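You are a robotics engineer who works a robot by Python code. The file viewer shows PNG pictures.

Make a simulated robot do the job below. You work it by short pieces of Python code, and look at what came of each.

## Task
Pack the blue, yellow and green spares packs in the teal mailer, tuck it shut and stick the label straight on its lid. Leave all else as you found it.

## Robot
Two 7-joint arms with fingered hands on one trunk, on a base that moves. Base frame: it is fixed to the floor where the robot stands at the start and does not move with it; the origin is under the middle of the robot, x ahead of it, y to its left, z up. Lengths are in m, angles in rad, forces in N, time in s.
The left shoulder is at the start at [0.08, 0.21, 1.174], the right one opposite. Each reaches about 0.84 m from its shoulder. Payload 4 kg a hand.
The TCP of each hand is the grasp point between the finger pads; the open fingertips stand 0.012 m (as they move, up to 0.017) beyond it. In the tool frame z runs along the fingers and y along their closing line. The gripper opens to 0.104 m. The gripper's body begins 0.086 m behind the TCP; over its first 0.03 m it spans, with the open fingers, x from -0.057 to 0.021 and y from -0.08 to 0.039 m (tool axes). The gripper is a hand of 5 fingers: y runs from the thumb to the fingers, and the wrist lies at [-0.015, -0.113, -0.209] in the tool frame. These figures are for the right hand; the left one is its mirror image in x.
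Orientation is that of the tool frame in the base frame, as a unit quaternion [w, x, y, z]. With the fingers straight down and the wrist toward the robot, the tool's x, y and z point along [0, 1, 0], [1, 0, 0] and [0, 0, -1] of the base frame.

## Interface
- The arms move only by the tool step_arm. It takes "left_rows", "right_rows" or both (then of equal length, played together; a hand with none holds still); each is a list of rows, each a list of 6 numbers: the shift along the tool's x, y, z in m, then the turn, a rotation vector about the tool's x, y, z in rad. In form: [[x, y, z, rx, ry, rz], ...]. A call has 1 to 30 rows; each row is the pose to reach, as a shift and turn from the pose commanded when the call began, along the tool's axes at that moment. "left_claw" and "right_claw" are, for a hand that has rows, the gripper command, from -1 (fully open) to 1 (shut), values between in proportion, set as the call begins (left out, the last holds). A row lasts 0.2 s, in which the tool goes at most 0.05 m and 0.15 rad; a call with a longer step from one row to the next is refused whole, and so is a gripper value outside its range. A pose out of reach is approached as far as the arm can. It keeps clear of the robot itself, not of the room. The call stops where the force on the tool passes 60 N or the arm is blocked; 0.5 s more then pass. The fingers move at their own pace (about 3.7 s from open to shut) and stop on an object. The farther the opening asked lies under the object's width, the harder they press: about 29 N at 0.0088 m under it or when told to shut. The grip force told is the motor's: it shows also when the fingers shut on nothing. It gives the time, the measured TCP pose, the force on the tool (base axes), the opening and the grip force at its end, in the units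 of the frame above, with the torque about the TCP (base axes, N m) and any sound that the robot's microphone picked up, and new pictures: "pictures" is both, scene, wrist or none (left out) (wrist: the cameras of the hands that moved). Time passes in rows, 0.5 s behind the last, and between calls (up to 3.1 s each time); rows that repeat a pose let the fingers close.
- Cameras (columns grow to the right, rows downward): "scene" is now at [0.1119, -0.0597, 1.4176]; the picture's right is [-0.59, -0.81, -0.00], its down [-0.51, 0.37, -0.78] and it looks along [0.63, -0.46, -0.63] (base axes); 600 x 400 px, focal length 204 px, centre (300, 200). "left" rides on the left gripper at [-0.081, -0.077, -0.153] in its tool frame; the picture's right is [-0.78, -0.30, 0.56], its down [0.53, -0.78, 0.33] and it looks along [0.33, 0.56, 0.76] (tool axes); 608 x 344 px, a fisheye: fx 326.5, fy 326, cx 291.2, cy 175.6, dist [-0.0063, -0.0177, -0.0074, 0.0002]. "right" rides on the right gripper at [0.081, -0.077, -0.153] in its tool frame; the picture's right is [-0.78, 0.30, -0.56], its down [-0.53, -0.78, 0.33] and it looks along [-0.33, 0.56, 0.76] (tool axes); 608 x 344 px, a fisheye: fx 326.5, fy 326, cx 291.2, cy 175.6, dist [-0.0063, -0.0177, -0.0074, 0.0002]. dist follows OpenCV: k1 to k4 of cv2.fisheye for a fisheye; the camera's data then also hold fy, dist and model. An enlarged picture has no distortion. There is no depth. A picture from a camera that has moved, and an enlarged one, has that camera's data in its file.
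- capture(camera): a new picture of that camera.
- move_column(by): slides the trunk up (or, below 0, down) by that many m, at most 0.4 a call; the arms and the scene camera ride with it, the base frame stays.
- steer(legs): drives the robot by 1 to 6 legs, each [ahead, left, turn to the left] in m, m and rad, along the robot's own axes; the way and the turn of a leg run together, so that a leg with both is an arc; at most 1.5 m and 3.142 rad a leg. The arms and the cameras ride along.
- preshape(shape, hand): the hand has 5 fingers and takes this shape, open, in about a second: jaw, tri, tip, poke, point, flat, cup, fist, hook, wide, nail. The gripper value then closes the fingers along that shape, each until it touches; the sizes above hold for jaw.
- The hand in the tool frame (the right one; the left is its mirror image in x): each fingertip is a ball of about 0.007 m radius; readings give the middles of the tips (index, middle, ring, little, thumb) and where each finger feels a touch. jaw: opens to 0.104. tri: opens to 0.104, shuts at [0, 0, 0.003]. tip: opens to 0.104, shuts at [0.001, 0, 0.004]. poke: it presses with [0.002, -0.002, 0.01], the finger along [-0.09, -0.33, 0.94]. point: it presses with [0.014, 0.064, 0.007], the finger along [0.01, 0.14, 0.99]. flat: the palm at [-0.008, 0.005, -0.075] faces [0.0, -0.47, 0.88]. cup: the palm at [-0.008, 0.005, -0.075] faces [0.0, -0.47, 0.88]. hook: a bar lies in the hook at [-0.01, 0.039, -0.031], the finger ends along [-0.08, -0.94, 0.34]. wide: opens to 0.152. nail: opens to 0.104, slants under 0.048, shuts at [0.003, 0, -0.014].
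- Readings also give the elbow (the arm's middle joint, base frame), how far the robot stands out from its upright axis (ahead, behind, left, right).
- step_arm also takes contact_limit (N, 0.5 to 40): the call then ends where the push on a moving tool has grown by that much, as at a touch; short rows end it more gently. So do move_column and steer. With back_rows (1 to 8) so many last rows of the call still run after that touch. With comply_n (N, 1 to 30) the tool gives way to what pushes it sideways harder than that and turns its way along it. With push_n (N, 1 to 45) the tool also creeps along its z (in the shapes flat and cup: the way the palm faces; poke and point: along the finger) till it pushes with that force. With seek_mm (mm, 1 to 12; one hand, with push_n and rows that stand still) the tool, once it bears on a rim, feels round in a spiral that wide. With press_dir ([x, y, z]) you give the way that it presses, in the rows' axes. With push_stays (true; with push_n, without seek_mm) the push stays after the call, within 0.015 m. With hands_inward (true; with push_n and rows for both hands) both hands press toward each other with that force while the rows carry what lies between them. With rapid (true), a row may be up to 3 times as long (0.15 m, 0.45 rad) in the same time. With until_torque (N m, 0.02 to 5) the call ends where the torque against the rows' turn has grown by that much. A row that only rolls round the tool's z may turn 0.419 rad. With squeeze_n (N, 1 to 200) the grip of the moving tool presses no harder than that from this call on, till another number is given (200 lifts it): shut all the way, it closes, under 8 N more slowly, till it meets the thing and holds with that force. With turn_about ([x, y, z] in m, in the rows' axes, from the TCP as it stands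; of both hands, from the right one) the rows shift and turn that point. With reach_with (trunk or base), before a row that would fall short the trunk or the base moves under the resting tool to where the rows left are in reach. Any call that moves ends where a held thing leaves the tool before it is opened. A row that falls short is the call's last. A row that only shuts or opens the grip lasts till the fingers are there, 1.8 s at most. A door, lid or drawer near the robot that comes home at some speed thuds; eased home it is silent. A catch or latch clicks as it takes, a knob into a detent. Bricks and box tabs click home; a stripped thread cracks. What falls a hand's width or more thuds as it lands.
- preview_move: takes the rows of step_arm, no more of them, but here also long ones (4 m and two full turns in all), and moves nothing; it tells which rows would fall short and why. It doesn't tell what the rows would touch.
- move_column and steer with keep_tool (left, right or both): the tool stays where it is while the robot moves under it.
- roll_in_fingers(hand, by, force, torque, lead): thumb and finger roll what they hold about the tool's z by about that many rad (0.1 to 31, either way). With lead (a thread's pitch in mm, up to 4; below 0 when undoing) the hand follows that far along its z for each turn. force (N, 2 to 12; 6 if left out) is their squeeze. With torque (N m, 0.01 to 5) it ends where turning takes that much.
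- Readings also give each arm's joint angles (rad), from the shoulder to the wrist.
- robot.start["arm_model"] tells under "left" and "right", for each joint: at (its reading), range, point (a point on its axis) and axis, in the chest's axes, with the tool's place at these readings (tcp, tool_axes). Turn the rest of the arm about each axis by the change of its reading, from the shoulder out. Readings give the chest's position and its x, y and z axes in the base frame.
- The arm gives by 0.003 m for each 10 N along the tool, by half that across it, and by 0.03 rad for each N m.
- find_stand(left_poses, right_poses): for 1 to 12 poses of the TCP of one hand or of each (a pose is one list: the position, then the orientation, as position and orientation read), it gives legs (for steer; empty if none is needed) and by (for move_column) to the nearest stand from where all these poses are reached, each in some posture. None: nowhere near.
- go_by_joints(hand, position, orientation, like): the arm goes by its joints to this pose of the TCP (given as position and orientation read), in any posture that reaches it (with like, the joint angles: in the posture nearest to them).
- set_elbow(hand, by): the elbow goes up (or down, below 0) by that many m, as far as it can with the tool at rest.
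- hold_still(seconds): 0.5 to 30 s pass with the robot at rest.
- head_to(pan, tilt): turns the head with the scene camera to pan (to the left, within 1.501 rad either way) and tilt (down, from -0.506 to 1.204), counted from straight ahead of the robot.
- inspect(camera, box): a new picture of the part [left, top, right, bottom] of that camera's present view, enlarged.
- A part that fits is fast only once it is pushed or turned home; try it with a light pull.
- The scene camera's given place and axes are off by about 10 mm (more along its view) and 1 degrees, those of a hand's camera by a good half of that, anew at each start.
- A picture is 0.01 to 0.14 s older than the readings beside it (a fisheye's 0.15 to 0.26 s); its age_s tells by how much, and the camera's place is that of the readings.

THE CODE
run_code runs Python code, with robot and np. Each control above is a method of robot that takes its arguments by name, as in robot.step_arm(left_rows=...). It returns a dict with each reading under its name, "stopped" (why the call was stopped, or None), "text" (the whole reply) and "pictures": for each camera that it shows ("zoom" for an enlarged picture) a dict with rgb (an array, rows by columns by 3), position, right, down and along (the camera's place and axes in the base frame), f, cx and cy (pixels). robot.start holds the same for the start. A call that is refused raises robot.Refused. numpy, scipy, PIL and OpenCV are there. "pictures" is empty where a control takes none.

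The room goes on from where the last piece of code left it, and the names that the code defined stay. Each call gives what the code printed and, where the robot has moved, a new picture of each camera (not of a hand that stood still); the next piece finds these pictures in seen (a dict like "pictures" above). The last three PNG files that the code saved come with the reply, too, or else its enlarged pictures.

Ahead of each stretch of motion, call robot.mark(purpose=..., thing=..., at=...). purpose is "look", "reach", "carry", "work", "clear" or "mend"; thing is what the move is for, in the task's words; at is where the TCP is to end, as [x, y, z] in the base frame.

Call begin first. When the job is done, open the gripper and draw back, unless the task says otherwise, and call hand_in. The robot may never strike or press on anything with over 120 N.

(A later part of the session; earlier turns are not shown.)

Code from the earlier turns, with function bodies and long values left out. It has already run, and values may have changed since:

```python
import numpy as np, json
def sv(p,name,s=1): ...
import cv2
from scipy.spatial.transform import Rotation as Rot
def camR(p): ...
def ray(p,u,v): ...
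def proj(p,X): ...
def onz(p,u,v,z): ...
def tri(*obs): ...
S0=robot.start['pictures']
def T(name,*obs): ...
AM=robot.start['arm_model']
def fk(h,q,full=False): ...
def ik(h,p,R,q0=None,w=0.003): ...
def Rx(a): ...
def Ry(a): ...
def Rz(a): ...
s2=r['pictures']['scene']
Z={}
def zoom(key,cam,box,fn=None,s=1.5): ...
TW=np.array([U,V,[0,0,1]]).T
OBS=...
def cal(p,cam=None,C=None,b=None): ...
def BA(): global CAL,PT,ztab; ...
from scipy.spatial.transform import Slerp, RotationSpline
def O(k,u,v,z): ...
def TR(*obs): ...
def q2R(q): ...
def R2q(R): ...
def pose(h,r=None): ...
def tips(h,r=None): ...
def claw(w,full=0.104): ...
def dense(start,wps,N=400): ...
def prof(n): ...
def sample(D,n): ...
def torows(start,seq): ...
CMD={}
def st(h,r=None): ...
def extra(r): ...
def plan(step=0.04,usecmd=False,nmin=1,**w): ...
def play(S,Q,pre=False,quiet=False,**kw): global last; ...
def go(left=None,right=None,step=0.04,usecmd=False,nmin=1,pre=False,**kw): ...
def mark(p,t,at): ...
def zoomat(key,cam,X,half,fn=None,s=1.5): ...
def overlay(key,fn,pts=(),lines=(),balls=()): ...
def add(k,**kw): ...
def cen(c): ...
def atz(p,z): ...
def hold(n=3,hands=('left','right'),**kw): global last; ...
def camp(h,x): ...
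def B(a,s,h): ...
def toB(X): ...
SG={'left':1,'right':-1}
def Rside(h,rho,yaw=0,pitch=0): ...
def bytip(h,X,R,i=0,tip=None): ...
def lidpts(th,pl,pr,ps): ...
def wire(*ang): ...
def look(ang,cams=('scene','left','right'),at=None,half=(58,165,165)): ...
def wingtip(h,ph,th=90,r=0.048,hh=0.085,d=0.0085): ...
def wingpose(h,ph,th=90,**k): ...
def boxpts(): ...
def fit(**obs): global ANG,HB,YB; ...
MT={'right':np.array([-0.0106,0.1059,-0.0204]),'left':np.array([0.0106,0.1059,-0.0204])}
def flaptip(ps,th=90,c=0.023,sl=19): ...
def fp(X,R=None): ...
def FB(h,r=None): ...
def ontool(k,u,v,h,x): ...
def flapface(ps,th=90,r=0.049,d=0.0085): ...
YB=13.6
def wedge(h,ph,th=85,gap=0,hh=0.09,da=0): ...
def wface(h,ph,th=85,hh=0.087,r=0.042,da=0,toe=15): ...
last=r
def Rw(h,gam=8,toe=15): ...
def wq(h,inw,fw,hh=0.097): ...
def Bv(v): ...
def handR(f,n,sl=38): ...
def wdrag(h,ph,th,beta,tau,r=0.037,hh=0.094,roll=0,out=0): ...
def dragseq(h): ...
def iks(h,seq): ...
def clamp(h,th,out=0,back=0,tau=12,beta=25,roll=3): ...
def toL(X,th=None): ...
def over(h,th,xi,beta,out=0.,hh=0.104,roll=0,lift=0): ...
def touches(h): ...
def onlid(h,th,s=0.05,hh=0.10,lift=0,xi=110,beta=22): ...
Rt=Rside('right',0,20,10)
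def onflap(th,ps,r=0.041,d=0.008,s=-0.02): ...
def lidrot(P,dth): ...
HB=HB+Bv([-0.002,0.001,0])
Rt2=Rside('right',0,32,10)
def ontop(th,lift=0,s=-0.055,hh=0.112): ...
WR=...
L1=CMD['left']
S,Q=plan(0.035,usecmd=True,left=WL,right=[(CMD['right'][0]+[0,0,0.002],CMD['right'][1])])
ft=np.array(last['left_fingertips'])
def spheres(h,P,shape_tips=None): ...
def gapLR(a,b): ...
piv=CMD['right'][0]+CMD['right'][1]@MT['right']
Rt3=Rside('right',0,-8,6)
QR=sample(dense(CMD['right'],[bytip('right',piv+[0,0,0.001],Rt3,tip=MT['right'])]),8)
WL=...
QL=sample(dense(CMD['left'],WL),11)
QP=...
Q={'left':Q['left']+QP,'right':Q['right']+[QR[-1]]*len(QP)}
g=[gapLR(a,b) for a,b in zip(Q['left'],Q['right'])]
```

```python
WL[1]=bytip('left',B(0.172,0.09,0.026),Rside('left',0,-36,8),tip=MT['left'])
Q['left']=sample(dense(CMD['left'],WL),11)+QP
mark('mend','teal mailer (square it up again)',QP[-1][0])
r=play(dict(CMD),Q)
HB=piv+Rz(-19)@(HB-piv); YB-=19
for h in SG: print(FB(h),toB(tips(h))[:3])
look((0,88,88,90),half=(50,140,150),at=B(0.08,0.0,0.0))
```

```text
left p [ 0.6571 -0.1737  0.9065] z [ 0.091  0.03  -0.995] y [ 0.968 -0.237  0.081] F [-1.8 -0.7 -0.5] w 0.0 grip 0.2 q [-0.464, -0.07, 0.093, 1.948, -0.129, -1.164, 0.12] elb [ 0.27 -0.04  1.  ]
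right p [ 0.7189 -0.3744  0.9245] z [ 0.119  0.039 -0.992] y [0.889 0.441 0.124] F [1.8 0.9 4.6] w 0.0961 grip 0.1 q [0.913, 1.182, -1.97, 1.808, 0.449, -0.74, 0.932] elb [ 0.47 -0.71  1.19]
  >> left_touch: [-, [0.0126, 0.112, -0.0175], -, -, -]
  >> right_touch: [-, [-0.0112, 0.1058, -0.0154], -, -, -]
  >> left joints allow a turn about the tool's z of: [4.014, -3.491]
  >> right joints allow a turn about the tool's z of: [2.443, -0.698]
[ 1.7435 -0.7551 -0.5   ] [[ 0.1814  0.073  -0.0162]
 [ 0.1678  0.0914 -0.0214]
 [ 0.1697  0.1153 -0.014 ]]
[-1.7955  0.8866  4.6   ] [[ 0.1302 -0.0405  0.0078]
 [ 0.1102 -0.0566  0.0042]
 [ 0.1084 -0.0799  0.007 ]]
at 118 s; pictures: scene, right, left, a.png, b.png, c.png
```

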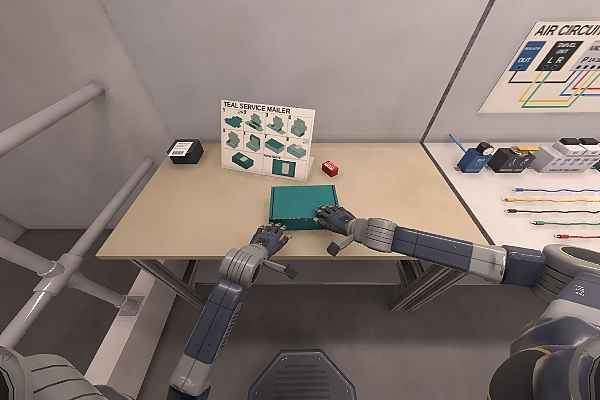

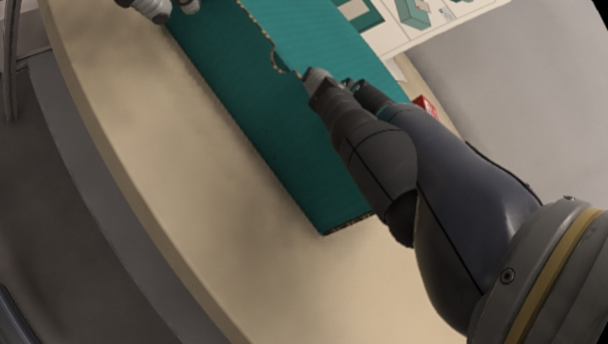

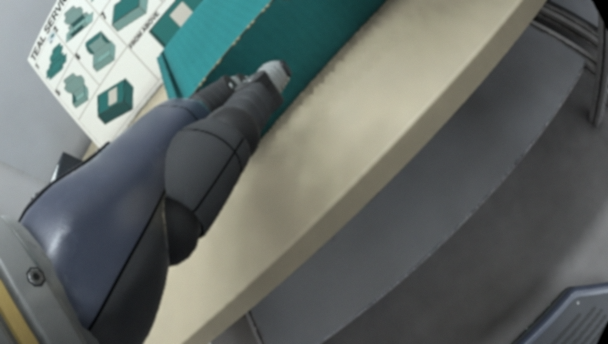

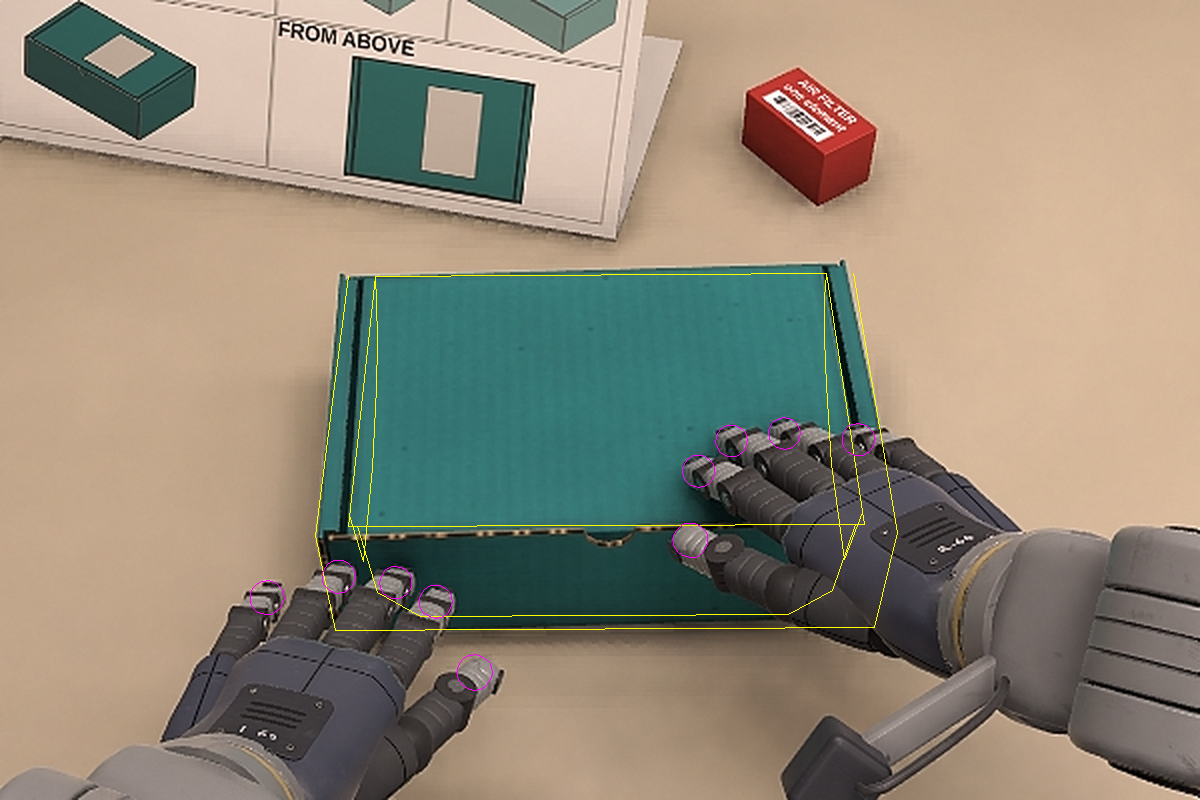

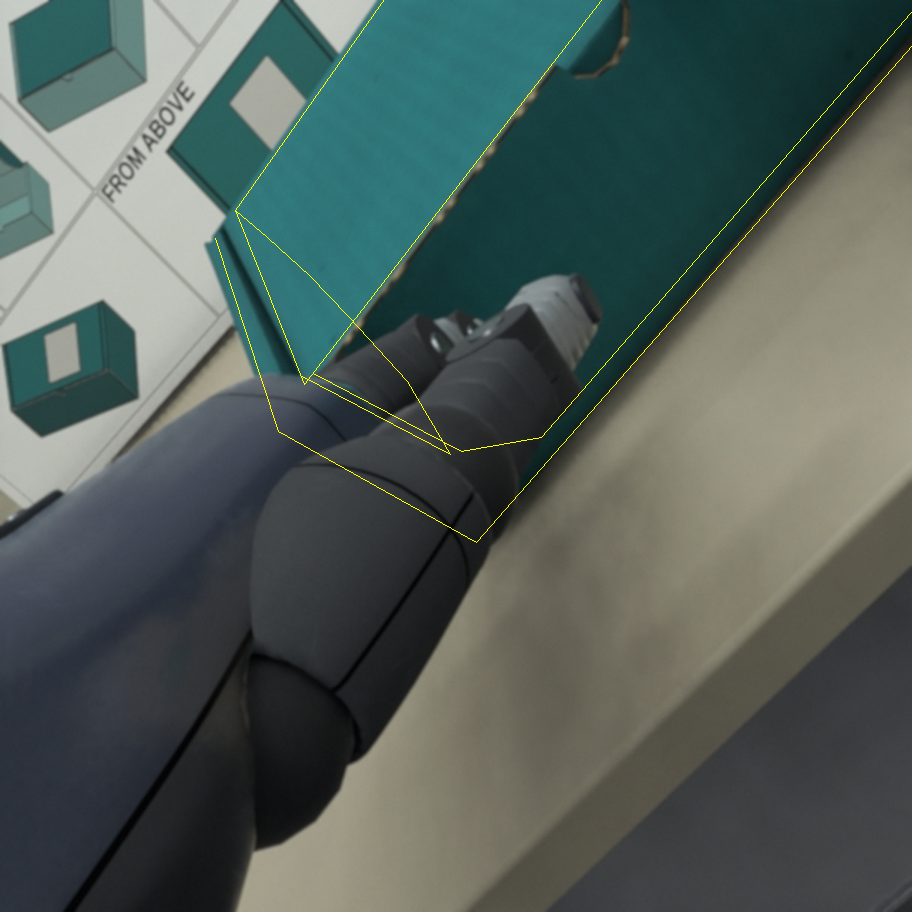

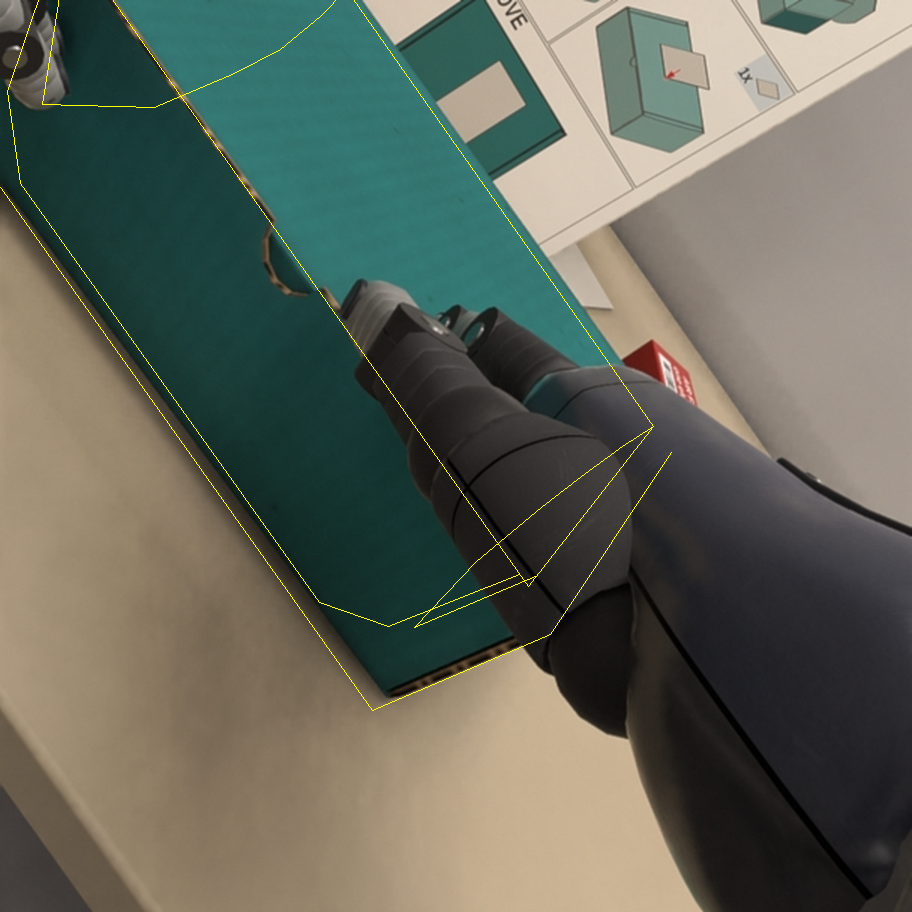

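```python
Hm=cv2.getPerspectiveTransform(np.float32([[353,436],[621,476],[601,653],[341,610]]),np.float32([[-0.0015,0.1245],[-0.0015,-0.1245],[0.1583,-0.1245],[0.1583,0.1245]]))
print(cv2.perspectiveTransform(np.float32([[[463,479],[545,492],[534,617],[453,604]]]),Hm))
print([TR(*OBS[k]) for k in ('L1','L2','L3','L4')])
print('lip',TR(('dS',646,424),('d2L',557,303)),TR(('dS',655,407),('d2L',547,288)),TR(('dS',273,424),('d2L',222,684)))
def RL(al,yaw=0): return Rz(yaw)@Ry(al)@np.array([[0,-1,0],[0,0,-1],[1,0,0.]]).T
rng=np.random.default_rng(0)
def sols(h,p,R,ch,n=40):
    out=[]; lo,hi=np.array(AM[h]['range']).T
    for i in range(n):
        q,e=ik(h,np.array(p)-ch,R,rng.uniform(lo,hi)*0.8,w=0.002)
        q,e=ik(h,np.array(p)-ch,R,q,w=0.002)
        if e<0.002: out.append((np.abs((2*q-lo-hi)/(hi-lo)).max().round(2),q.round(2),(fk(h,q,True)[2][3]+ch).round(2)))
    out.sort(key=lambda x:x[0]); return out
for ch in ([0.35,-0.04,1.295],):
    ch=np.array(ch)
    for nm,p,R in (('pick',(1.143,0.3035,0.954),RL(0,-1)),('lay',(0.80,-0.305,0.99),RL(20,1))):
        print(nm,ch)
        for s_ in sols('left',p,R,ch,25)[:12]: print('  ',*s_)
ch=np.array([0.23,-0.265,1.295]); print('lay, present stand')
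for s_ in sols('left',(0.80,-0.305,0.99),RL(20,1),ch,20)[:10]: print('  ',*s_)
```

```text
[[[ 0.0218  0.0187]
  [ 0.0223 -0.0576]
  [ 0.1355 -0.0591]
  [ 0.1357  0.0178]]]
[(array([1.2489, 0.3389, 0.9562]), [0.0004, 0.0007, 0.0011]), (array([1.2475, 0.2626, 0.9561]), [0.0004, 0.0005, 0.0008]), (array([1.134 , 0.2644, 0.9546]), [0.0003, 0.0004, 0.0007]), (array([1.1352, 0.3409, 0.9548]), [0.0004, 0.0005, 0.0009])]
lip (array([1.1591, 0.2524, 0.9543]), [0.0005, 0.0005]) (array([1.1661, 0.2526, 0.9545]), [0.0006, 0.0006]) (array([1.1578, 0.3505, 0.957 ]), [0.0005, 0.0005])
pick [ 0.35  -0.04   1.295]
   0.65 [-0.06  1.14  1.56  0.54 -0.42 -0.55  1.97] [0.7  0.13 1.17]
   0.66 [ 0.53  1.15 -1.62  0.54 -1.88  0.27  0.14] [0.65 0.33 1.17]
   0.66 [ 0.53  1.15 -1.62  0.54 -1.88  0.27  0.14] [0.65 0.33 1.17]
   0.66 [-0.06  1.12  1.51  0.54 -0.39 -0.55  1.99] [0.7  0.14 1.16]
   0.66 [-0.06  1.12  1.5   0.54 -0.39 -0.55  2.  ] [0.7  0.14 1.16]
   0.7 [-0.05  1.06  1.28  0.54 -0.26 -0.57  2.1 ] [0.69 0.14 1.14]
   0.76 [ 0.51  1.03 -1.17  0.54 -2.16  0.38 -0.03] [0.64 0.31 1.13]
   0.76 [ 0.    0.98  0.9   0.54 -0.06 -0.59  2.28] [0.67 0.16 1.12]
   0.78 [ 0.49  1.01 -1.05  0.54 -2.23  0.4  -0.07] [0.64 0.3  1.13]
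   0.78 [ 0.03  0.95  0.77  0.54  0.01 -0.59  2.34] [0.66 0.16 1.11]
   0.83 [ 0.43  0.95 -0.75  0.54 -2.39  0.46 -0.19] [0.64 0.28 1.11]
   0.83 [ 0.44  0.96 -0.8   0.54 -2.36  0.45 -0.17] [0.64 0.29 1.11]
lay [ 0.35  -0.04   1.295]
   0.68 [-0.82  1.35 -1.65  0.66  0.91 -1.36 -1.49] [ 0.64 -0.03  1.23]
   0.69 [-0.82  1.33 -1.59  0.66  0.85 -1.38 -1.51] [ 0.64 -0.03  1.22]
   0.72 [-0.83  1.42 -1.84  0.67 -2.05  1.31  1.69] [ 0.64 -0.03  1.25]
   0.72 [-0.83  1.41 -1.83  0.67 -2.06  1.31  1.68] [ 0.64 -0.03  1.25]
   0.74 [-1.38  1.08  0.71  0.66 -1.1  -1.3  -2.1 ] [ 0.46 -0.08  1.14]
   0.74 [-0.9   1.11 -0.88  0.66  0.2  -1.49 -1.71] [ 0.6  -0.03  1.15]
   0.74 [-0.83  1.39 -1.76  0.67 -2.12  1.33  1.67] [ 0.64 -0.03  1.25]
   0.76 [-0.82  1.37 -1.71  0.67 -2.18  1.34  1.66] [ 0.64 -0.03  1.24]
   0.77 [-0.82  1.36 -1.68  0.67 -2.2   1.35  1.66] [ 0.64 -0.03  1.24]
   0.8 [-1.49  1.42  1.85  0.66  0.92  0.95  1.08] [ 0.43 -0.13  1.26]
   0.8 [-1.5   1.34  1.61  0.66  1.19  1.02  1.03] [ 0.43 -0.12  1.23]
   0.8 [-1.49  1.22  1.27  0.66  1.54  1.13  1.  ] [ 0.43 -0.11  1.19]
lay, present stand
   0.7 [ 0.02  1.16 -1.52  1.33  0.6  -1.4  -1.75] [ 0.58 -0.03  1.17]
   0.7 [ 0.02  1.16 -1.52  1.33  0.59 -1.4  -1.75] [ 0.58 -0.03  1.17]
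   0.7 [ 0.02  1.16 -1.51  1.33  0.59 -1.4  -1.76] [ 0.58 -0.03  1.17]
   0.72 [-1.34  1.43  1.86  1.33  1.64  0.69  0.  ] [ 0.36 -0.35  1.26]
   0.73 [-1.35  1.01  1.31  1.33  2.09  1.08  0.16] [ 0.34 -0.3   1.13]
   0.73 [-1.37  1.1   1.44  1.33  2.    1.01  0.11] [ 0.34 -0.32  1.16]
   0.73 [-1.37  1.31  1.71  1.33  1.78  0.8   0.03] [ 0.35 -0.34  1.22]
   0.73 [-1.37  1.27  1.66  1.33  1.82  0.84  0.04] [ 0.35 -0.34  1.21]
   0.73 [-1.34  1.    1.29  1.33  2.1   1.1   0.17] [ 0.35 -0.3   1.13]
   0.73 [-1.36  1.36  1.77  1.33  1.72  0.75  0.01] [ 0.35 -0.34  1.24]
at 118 s; pictures: none, as the robot has not moved
```

```python
chN=TW.T@np.array(last['chest position']); print(chN)
def simik(h,q,start,wps,ch0,ch1,n=14):
    seq=sample(dense(start,wps),n); mx=0; me=0
    for (p,R),c in zip(seq,np.linspace(ch0,ch1,n)):
        q,e=ik(h,p-c,R,q); lo,hi=np.array(AM[h]['range']).T; mx=max(mx,np.abs((2*q-lo-hi)/(hi-lo)).max()); me=max(me,e)
    print('   ',q.round(2),'maxuse',round(mx,2),'err',round(me,4),'elb',(fk(h,q,True)[2][3]+ch1).round(2)); return q
PICK=(np.array([1.143,0.3027,0.955]),RL(0,-1)); LAY=(np.array([0.80,-0.305,0.99]),RL(20,1))
c1=np.array([0.35,-0.02,1.295])
PRE=(PICK[0]+[-0.07,0,0.0]-(c1-chN),PICK[1])
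WL=[([0.63,-0.15,0.96],Rside('left',25,-12,15)),([0.72,-0.06,1.03],Rside('left',90,45,0)),(PRE[0]+[-0.08,-0.03,0.045],Rx(20)@RL(5,-12)),(PRE[0]+[0,0,0.02],PRE[1])]
q=simik('left',np.array(last['left_joint angles']),pose('left'),WL,chN,chN,20)
q=simik('left',q,(PICK[0]+[-0.07,0,0.02],PICK[1]),[PICK],c1,c1,4)
UP=(PICK[0]+[-0.13,-0.0,0.07],RL(0,0))
q=simik('left',q,PICK,[UP],c1,c1,4)
for c2 in ([0.23,-0.27,1.295],[0.23,-0.42,1.295],[0.23,-0.5,1.295],[0.35,-0.02,1.295]):
    print(c2); simik('left',q,UP,[LAY],c1,np.array(c2))
D=dense(pose('left'),WL); print(D[2][-1])
```

```text
[ 0.2297 -0.2637  1.2948]
    [-0.35  0.88  1.26  1.09 -0.09 -0.84  2.14] maxuse 0.84 err 0.0002 elb [ 0.52 -0.15  1.1 ]
    [-0.12  1.1   1.45  0.59 -0.36 -0.55  2.06] maxuse 0.69 err 0.0001 elb [0.69 0.14 1.16]
    [-0.56  1.07  1.6   1.47 -0.22 -1.03  1.92] maxuse 0.67 err 0.0 elb [0.64 0.04 1.15]
[0.23, -0.27, 1.295]
    [-1.29  1.56  2.03  1.38 -1.56 -0.54  3.  ] maxuse 1.0 err 0.01 elb [ 0.37 -0.35  1.3 ]
[0.23, -0.42, 1.295]
    [-1.16  1.42  1.91  1.66 -0.99 -0.79  2.39] maxuse 0.81 err 0.0001 elb [ 0.41 -0.49  1.26]
[0.23, -0.5, 1.295]
    [-1.    1.32  1.84  1.73 -0.8  -0.98  2.18] maxuse 0.74 err 0.0001 elb [ 0.45 -0.54  1.23]
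[0.35, -0.02, 1.295]
    [-1.5   1.71  2.42  1.3  -1.57 -0.15  3.  ] maxuse 1.0 err 0.1235 elb [ 0.44 -0.1   1.35]
1.2385270586702408
at 118 s; pictures: none, as the robot has not moved
```

```python
pr=pose('right')
mark('clear','teal mailer',pr[0]+[0,0,0.06])
r=go(left=[([0.635,-0.155,0.95],Rside('left',20,-12,13))],right=[(pr[0]+[0,-0.01,0.06],pr[1])],step=0.04)
r=robot.preshape(shape='jaw',hand='left'); last=r; extra(r)
look((0,88,88,90),cams=('scene','right'),half=(40,140,130),at=B(0.11,0.0,0.0))
sv(Z['vS'],'a.png',2); sv(Z['vR'],'b.png',1.5)
```

```text
left p [ 0.6366 -0.1572  0.949 ] z [ 0.137 -0.341 -0.93 ] y [ 0.953 -0.21   0.217] F [0.4 0.2 0. ] w 0.0 grip 0.0 q [-0.314, -0.236, 0.286, 2.098, 0.501, -1.056, -0.145] elb [ 0.22 -0.03  1.01]
right p [ 0.7159 -0.3835  0.9817] z [ 0.104  0.032 -0.994] y [0.891 0.441 0.107] F [ 0.2 -0.9  0.2] w 0.0961 grip 0.0 q [0.923, 1.361, -1.89, 1.913, 0.663, -0.792, 0.902] elb [ 0.47 -0.72  1.24]
  >> left joints allow a turn about the tool's z of: [3.84, -1.571]
  >> right joints allow a turn about the tool's z of: [2.269, -0.349]
at 121 s; pictures: scene, right, left, a.png, b.png
```

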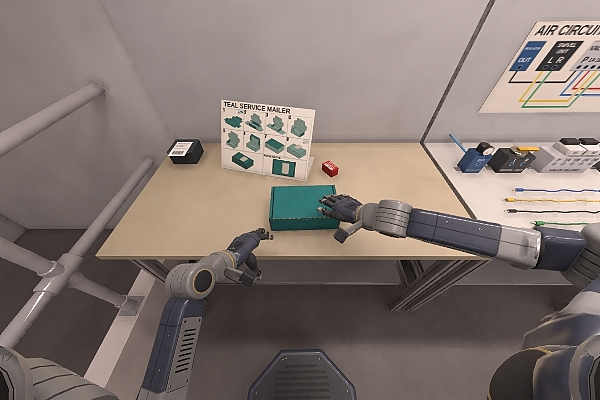

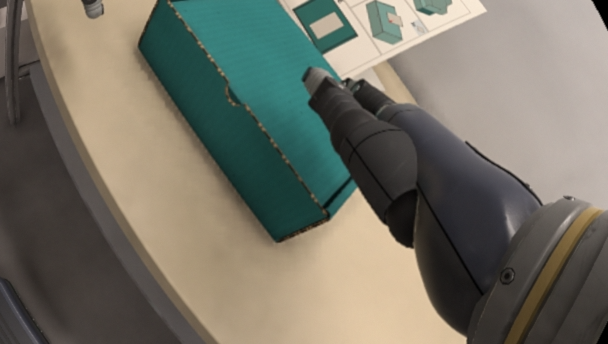

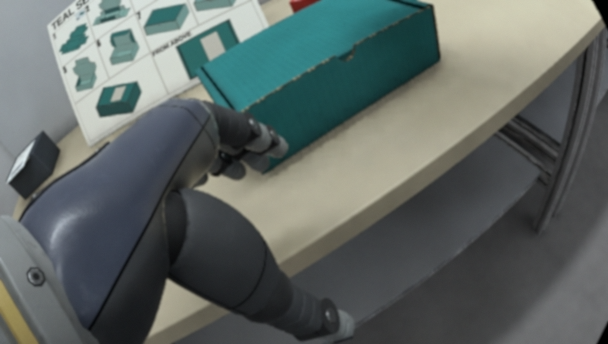

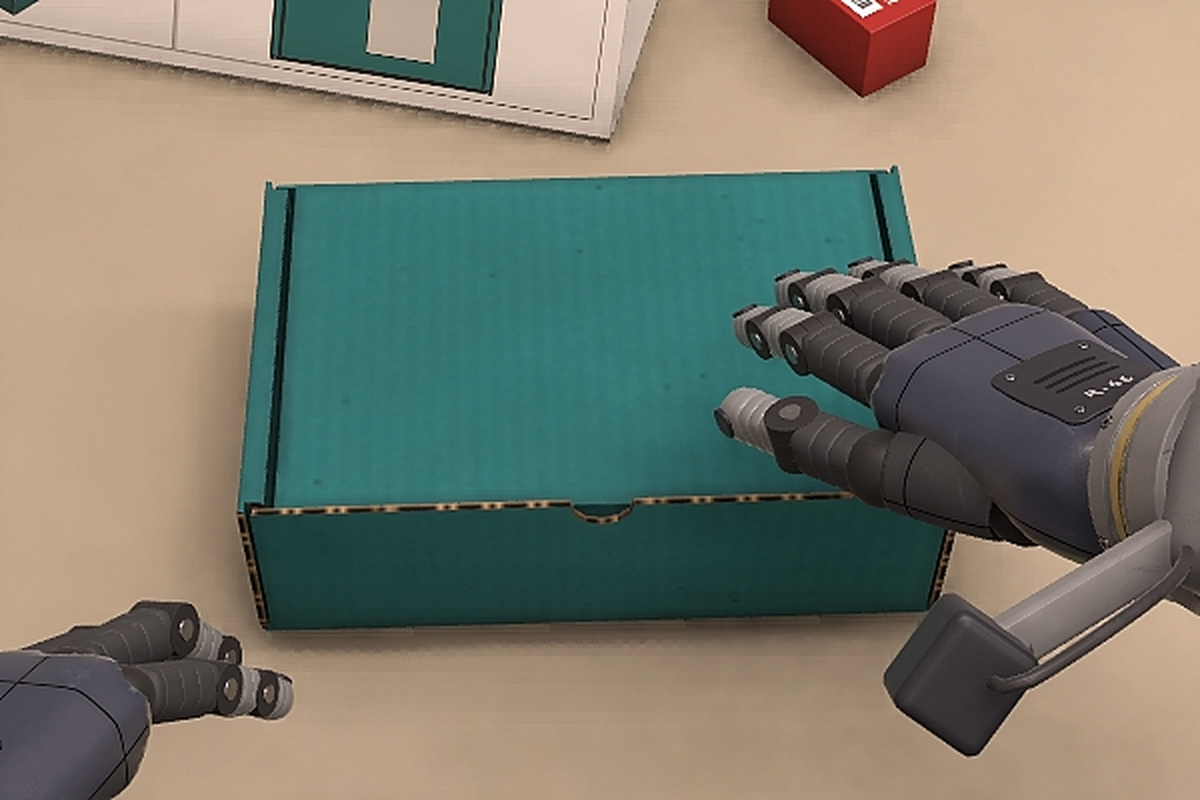

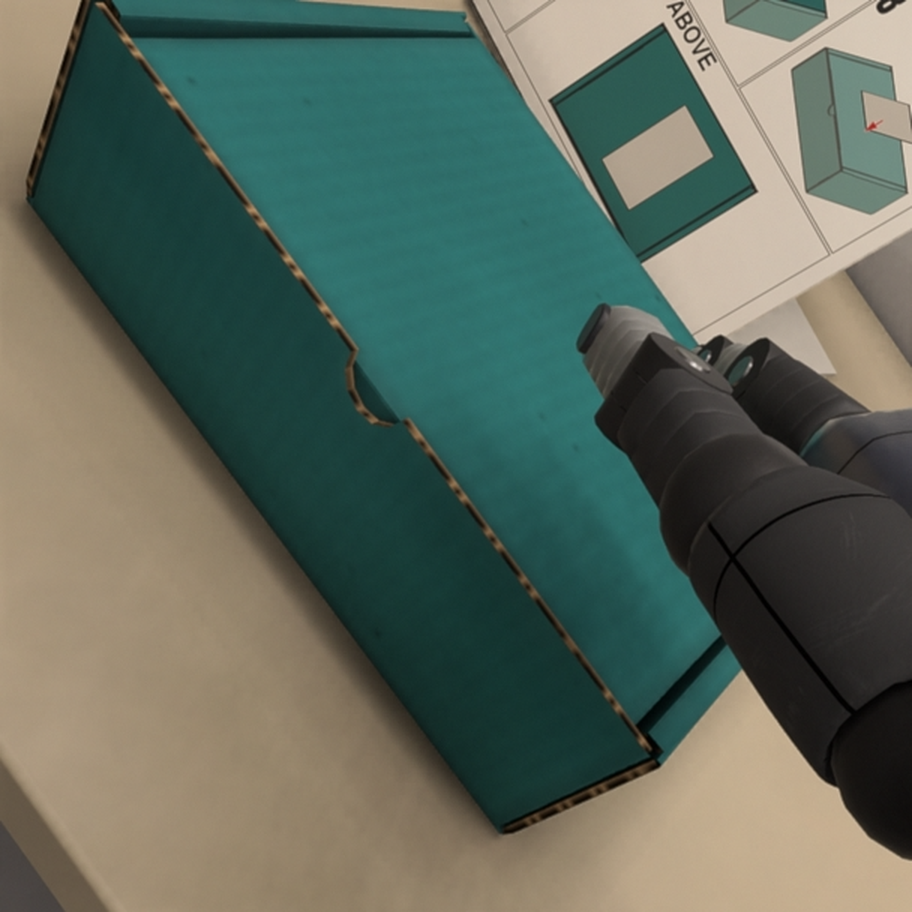

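```python
ANG=np.array([-1.5,88,88,90])
fit(vS=dict(FLt=(237,513),FLb=(262,629),FRb=(931,610),BLt=(266,183),BRt=(898,167)),vR=dict(FRt=(661,763),FRb=(503,833),FLb=(27,197),BLt=(467,13)))
WL=[([0.72,-0.06,1.035],Rside('left',90,45,0)),(PRE[0]+[-0.08,-0.03,0.05],Rx(-20)@RL(5,-12)),(PRE[0]+[0,0,0.02],PRE[1])]
print(dense(pose('left'),WL)[2][-1])
WL2=[WL[0],(WL[1][0],Rx(20)@RL(5,-12)),WL[2]]; print(dense(pose('left'),WL2)[2][-1])
R0=pose('left')[1]; sl=Slerp([0,1],Rot.from_matrix([R0,PRE[1]])); WL3=[(WL[0][0],sl(0.4).as_matrix()),(WL[1][0],sl(0.85).as_matrix()),WL[2]]; print(dense(pose('left'),WL3)[2][-1], sl(0.45).as_matrix().T)
S,Q=plan(0.047,left=WL3); print(len(Q['left']))
iks('left',Q['left'][::3])
print(min(c[2]-r_ for P in Q['left'] for c,r_ in spheres('left',P)), min(gapLR(P,pose('right')) for P in Q['left']))
if len(Q['left'])<=30: r=play(S,Q,pre=True)
print('rail',[TW.T@tri((S0['scene'],*a),(s2,*b))[0] for a,b in (((103,108),(84,99)),((143,182),(141,178)))])
```

```text
vS FLt 1.5; vS FLb 1.1; vS FRb 1.4; vS BLt 0.7; vS BRt 1.1; vR FRt 2.0; vR FRb 1.8; vR FLb 1.0; vR BLt 2.8; 
HB [ 0.9304 -0.2793  0.9535] yaw 1.1 ANG [-1.5 88.  88.  90. ]
1.2871634402324224
1.1034491847601717
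1.0244258405570614 [[-0.4534  0.0842 -0.8873]
 [ 0.7337  0.6004 -0.318 ]
 [ 0.506  -0.7952 -0.334 ]]
24
left [-0.31 -0.22  0.31  2.09  0.52 -1.07 -0.11] 0.0 elb [ 0.23 -0.03  1.01] wr [ 0.5  -0.04  1.12] cam [ 0.53 -0.16  1.11]
left [-0.22 -0.14  0.42  2.1   0.67 -1.17  0.12] 0.0001 elb [ 0.25 -0.05  1.  ] wr [0.51 0.   1.13] cam [ 0.56 -0.1   1.15]
left [-0.15 -0.06  0.5   2.06  0.73 -1.2   0.43] 0.0001 elb [ 0.27 -0.06  1.  ] wr [0.52 0.03 1.14] cam [ 0.59 -0.05  1.18]
left [-0.12 -0.    0.53  1.98  0.73 -1.15  0.78] 0.0 elb [ 0.29 -0.06  0.99] wr [0.53 0.05 1.13] cam [0.63 0.01 1.19]
left [-0.12  0.05  0.53  1.88  0.66 -1.05  1.16] 0.0 elb [ 0.3  -0.06  0.99] wr [0.55 0.05 1.12] cam [0.66 0.05 1.17]
left [-0.17  0.15  0.57  1.74  0.53 -0.97  1.59] 0.0 elb [ 0.33 -0.07  1.  ] wr [0.59 0.05 1.1 ] cam [0.69 0.09 1.14]
left [-0.29  0.34  0.72  1.56  0.34 -0.95  1.97] 0.0001 elb [ 0.39 -0.09  1.01] wr [0.64 0.04 1.1 ] cam [0.73 0.12 1.11]
left [-0.36  0.69  1.04  1.24  0.07 -0.9   2.17] 0.0001 elb [ 0.47 -0.13  1.06] wr [0.71 0.05 1.09] cam [0.78 0.14 1.07]
0.9002 0.149
24 rows; every row is in reach
left fingertips at the last pose, as now bent (base frame): [[0.903, -0.311, 0.916], [0.898, -0.327, 0.916], [0.889, -0.342, 0.915], [0.864, -0.348, 0.918], [0.901, -0.316, 1.035]]
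rail [array([1.3586, 0.6809, 1.1521]), array([1.3211, 0.6677, 0.7412])]
at 121 s; pictures: scene
```

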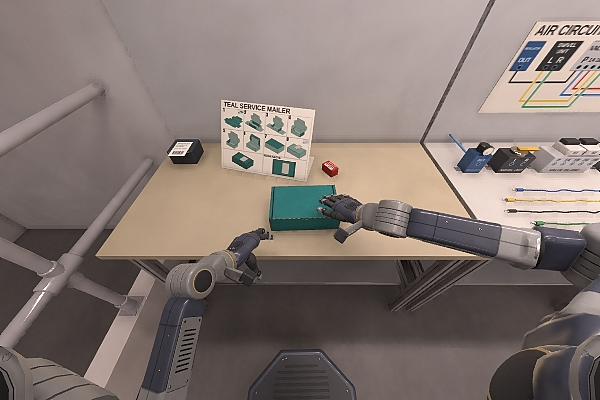

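```python
mark('reach','label',PICK[0])
r=play(S,Q,left_claw=claw(0.026))
def drive(du,dv,**k):
    global last
    d=TW@np.array([du,dv,0]); hd=last['robot x, y, heading'][2]; a=np.cos(hd)*d[0]+np.sin(hd)*d[1]; l=-np.sin(hd)*d[0]+np.cos(hd)*d[1]
    r=robot.steer(legs=[[float(a),float(l),0.0]],**k); last=r; CMD.clear(); st('left'); st('right'); extra(r); print(TW.T@np.array(r['chest position'])); return r
if not r['stopped']:
    r=drive(*(c1-chN)[:2])
    zoomat('l1','left',PICK[0]+[0.0,0,0],120); overlay('l1','a.png',[PT[k] for k in ('L1','L2','L3','L4','d3b','d4b')],balls=tips('left'))
    zoomat('l1S','scene',PICK[0]+[0.0,0,0],34,s=2); overlay('l1S','b.png',[PT[k] for k in ('L1','L2','L3','L4','d3b','d4b')],balls=tips('left'))
    print(last['left_fingertips'])
```

```text
left p [0.9506 0.0576 0.9755] z [ 1.    -0.019  0.002] y [ 0.002  0.002 -1.   ] F [-0.4 -0.2  0. ] w 0.0257 grip 0.0 q [-0.15, 0.661, 0.688, 1.107, 0.115, -0.84, 2.477] elb [ 0.47 -0.09  1.05]
  >> left joints allow a turn about the tool's z of: [0.873, -1.92]
left p [1.0711 0.3031 0.9754] z [ 1.    -0.021  0.001] y [ 0.001  0.004 -1.   ] F [-0.  -1.  -1.4] w 0.0257 grip 0.1 q [-0.15, 0.66, 0.688, 1.108, 0.115, -0.84, 2.477] elb [0.59 0.15 1.05]
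right p [ 0.8369 -0.138   0.9805] z [ 0.105  0.031 -0.994] y [0.892 0.439 0.108] F [-1.5  0.8  0.8] w 0.0961 grip 0.2 q [0.927, 1.36, -1.89, 1.918, 0.658, -0.794, 0.904] elb [ 0.59 -0.47  1.24]
[ 0.3507 -0.0187  1.2947]
[[-0.0071, 0.0204, 0.0043], [0.0116, 0.0199, 0.0039], [0.028, 0.0221, -0.0005], [0.0433, 0.0231, -0.0125], [0.0002, -0.0217, 0.0031]]
at 129 s; pictures: scene, right, left, a.png, b.png
```

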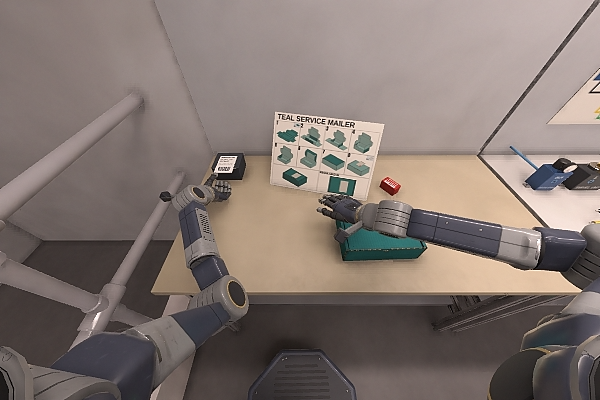

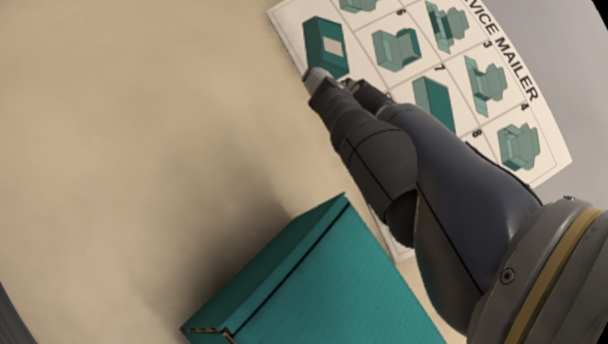

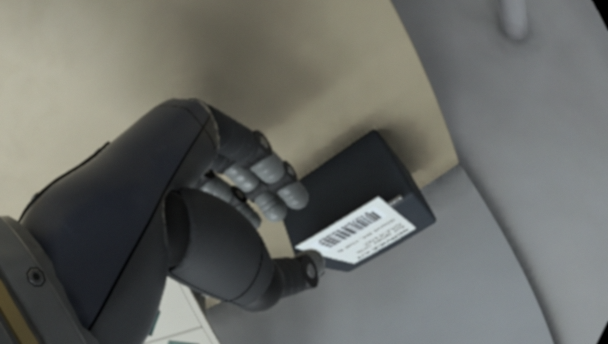

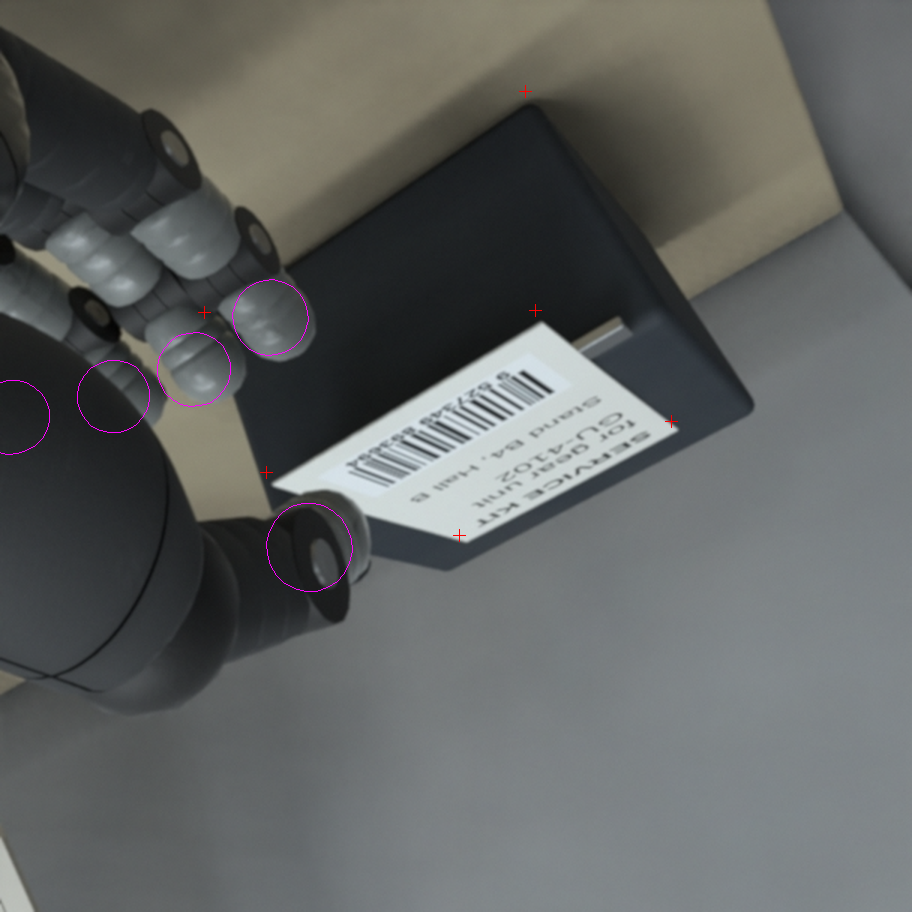

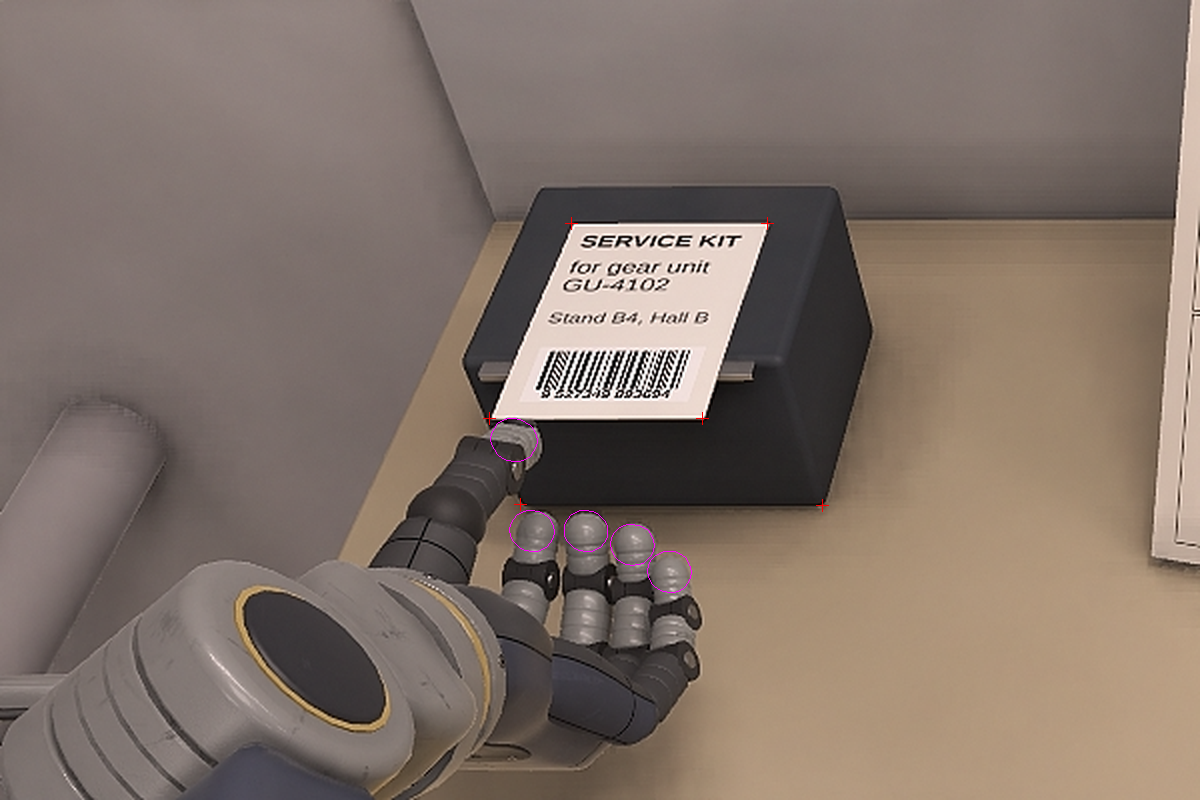

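```python
print([TR(('l1',*a),('l1S',*b),OBS[k][-1]) for k,a,b in (('L4',(542,322),(492,418)),('L3',(272,485),(706,418)),('L1',(679,429),(574,224)),('L2',(467,542),(769,224)))])
PICK=(np.array([1.1435,0.304,0.955]),RL(0,-1))
mark('reach','label',PICK[0])
r=go(left=[(PICK[0]+[-0.03,0,0.001],PICK[1]),PICK],step=0.015)
zoomat('l2','left',PICK[0],90); overlay('l2','a.png',balls=tips('left'))
zoomat('l2S','scene',PICK[0],34,'b.png',s=2)
```

```text
[(array([1.1362, 0.3413, 0.9552]), [0.0014, 0.0015, 0.0006]), (array([1.1357, 0.2645, 0.9547]), [0.0017, 0.0017, 0.0005]), (array([1.2492, 0.3395, 0.9567]), [0.0017, 0.0018, 0.0004]), (array([1.2484, 0.2632, 0.9565]), [0.0018, 0.0018, 0.0002])]
left p [1.1451 0.3039 0.9541] z [ 1.    -0.023  0.003] y [ 0.003  0.005 -1.   ] F [-0.1  0.3  0.9] w 0.0257 grip 0.0 q [0.002, 0.916, 0.66, 0.585, 0.042, -0.583, 2.429] elb [0.65 0.18 1.1 ]
  >> left joints allow a turn about the tool's z of: [0.524, -0.698]
at 131 s; pictures: scene, left, a.png, b.png
```

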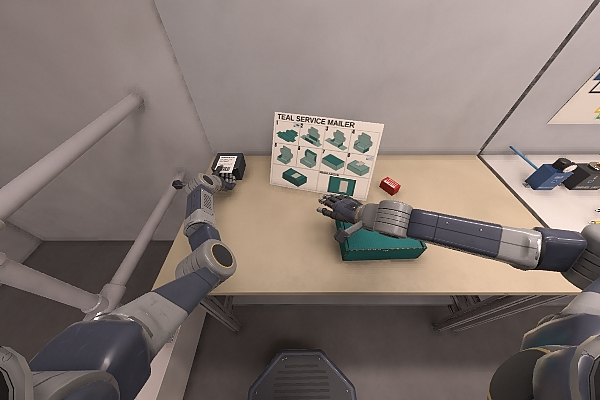

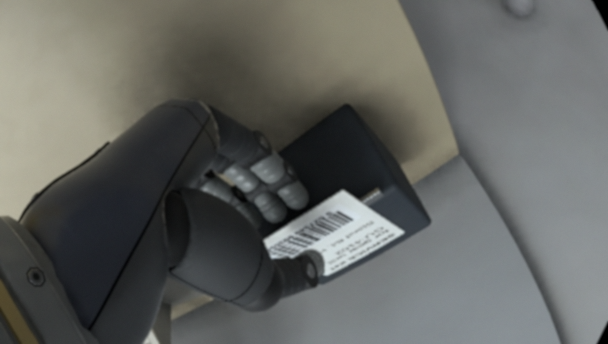

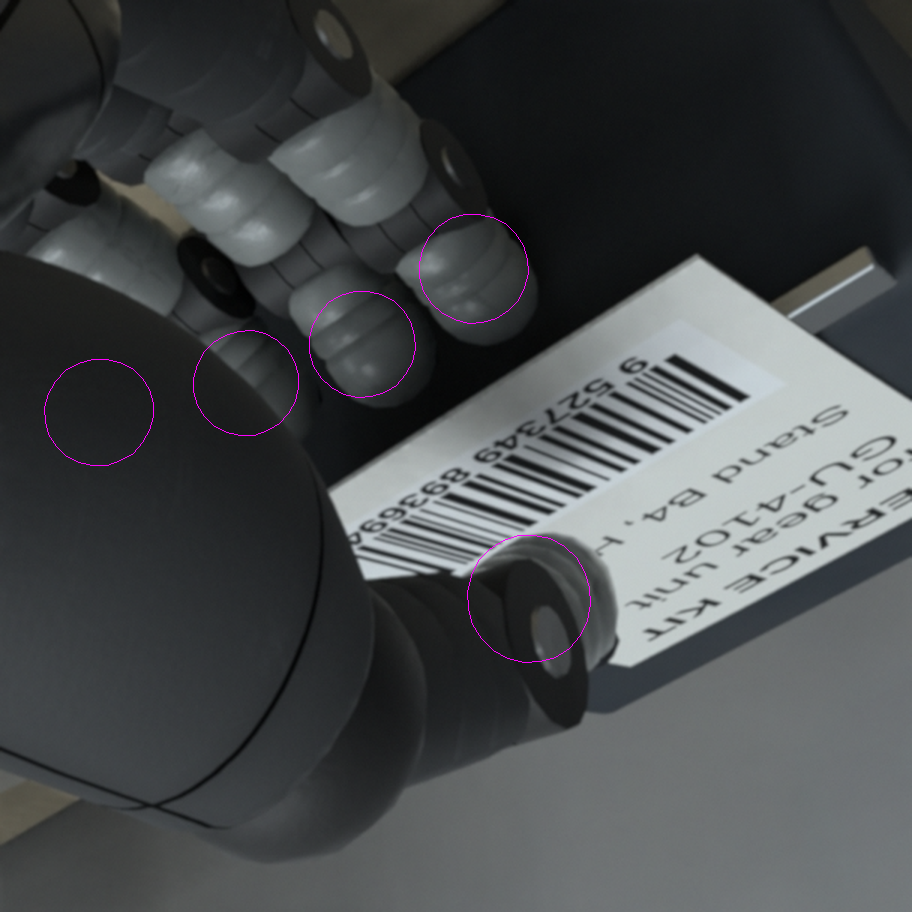

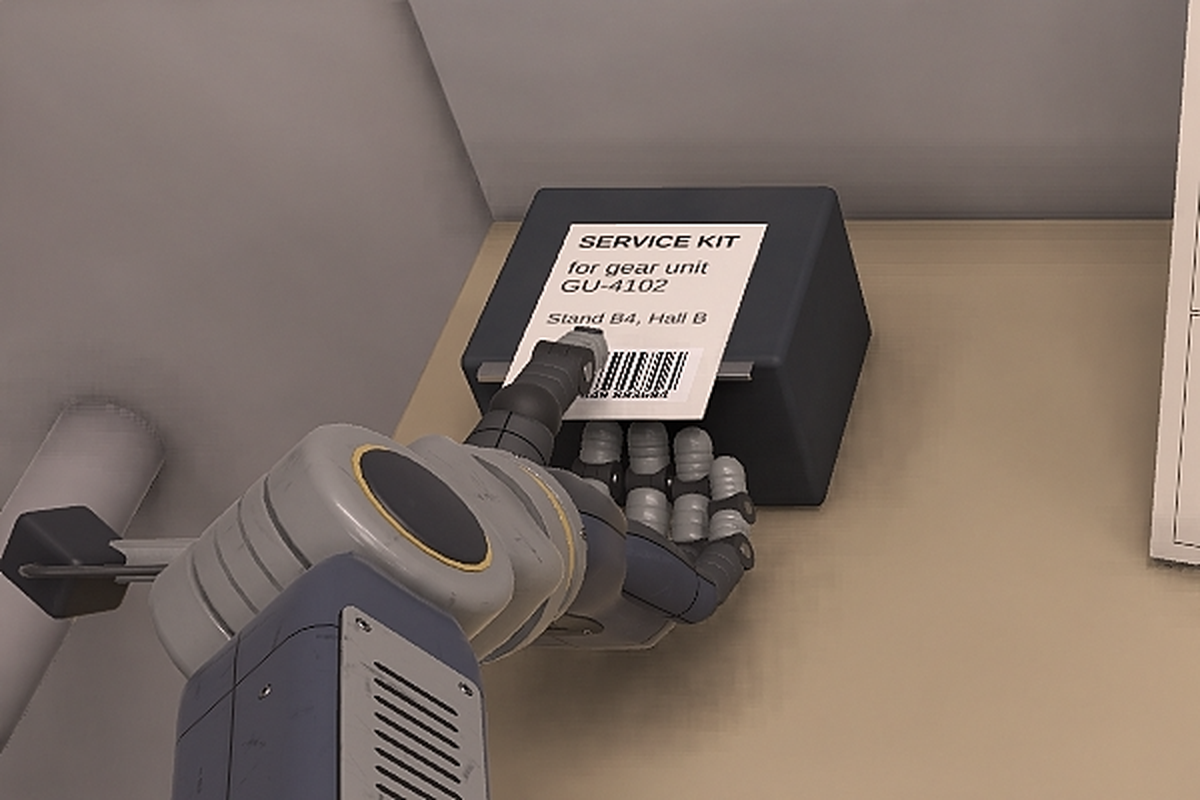

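```python
r=robot.step_arm(left_rows=[[0,0,-0.001,0,0,0]]*2,left_claw=1,squeeze_n=12); last=r; st('left'); extra(r); print(r['left_fingertips']); CMD.clear()
zoomat('l2','left',PICK[0],90); overlay('l2','a.png',balls=tips('left'))
zoomat('l2S','scene',PICK[0],34,'b.png',s=2)
```

```text
left p [1.1426 0.3048 0.9545] z [ 1.    -0.021  0.001] y [ 0.001  0.004 -1.   ] F [-1.2 -1.6  0. ] w 0.0 grip 12.7 q [-0.002, 0.911, 0.66, 0.599, 0.042, -0.593, 2.431] elb [0.65 0.18 1.1 ]
  >> left_touch: [[-0.0062, -0.0019, 0.0049], [0.0116, -0.0012, 0.0041], -, -, [0.0002, -0.0021, 0.0033]]
  >> left joints allow a turn about the tool's z of: [0.524, -0.873]
[[-0.0056, 0.0044, 0.0043], [0.0114, 0.0046, 0.0041], [0.0277, 0.0013, 0.001], [0.0425, 0.0025, -0.0123], [0.0012, -0.0085, 0.0033]]
at 133 s; pictures: scene, left, a.png, b.png
```

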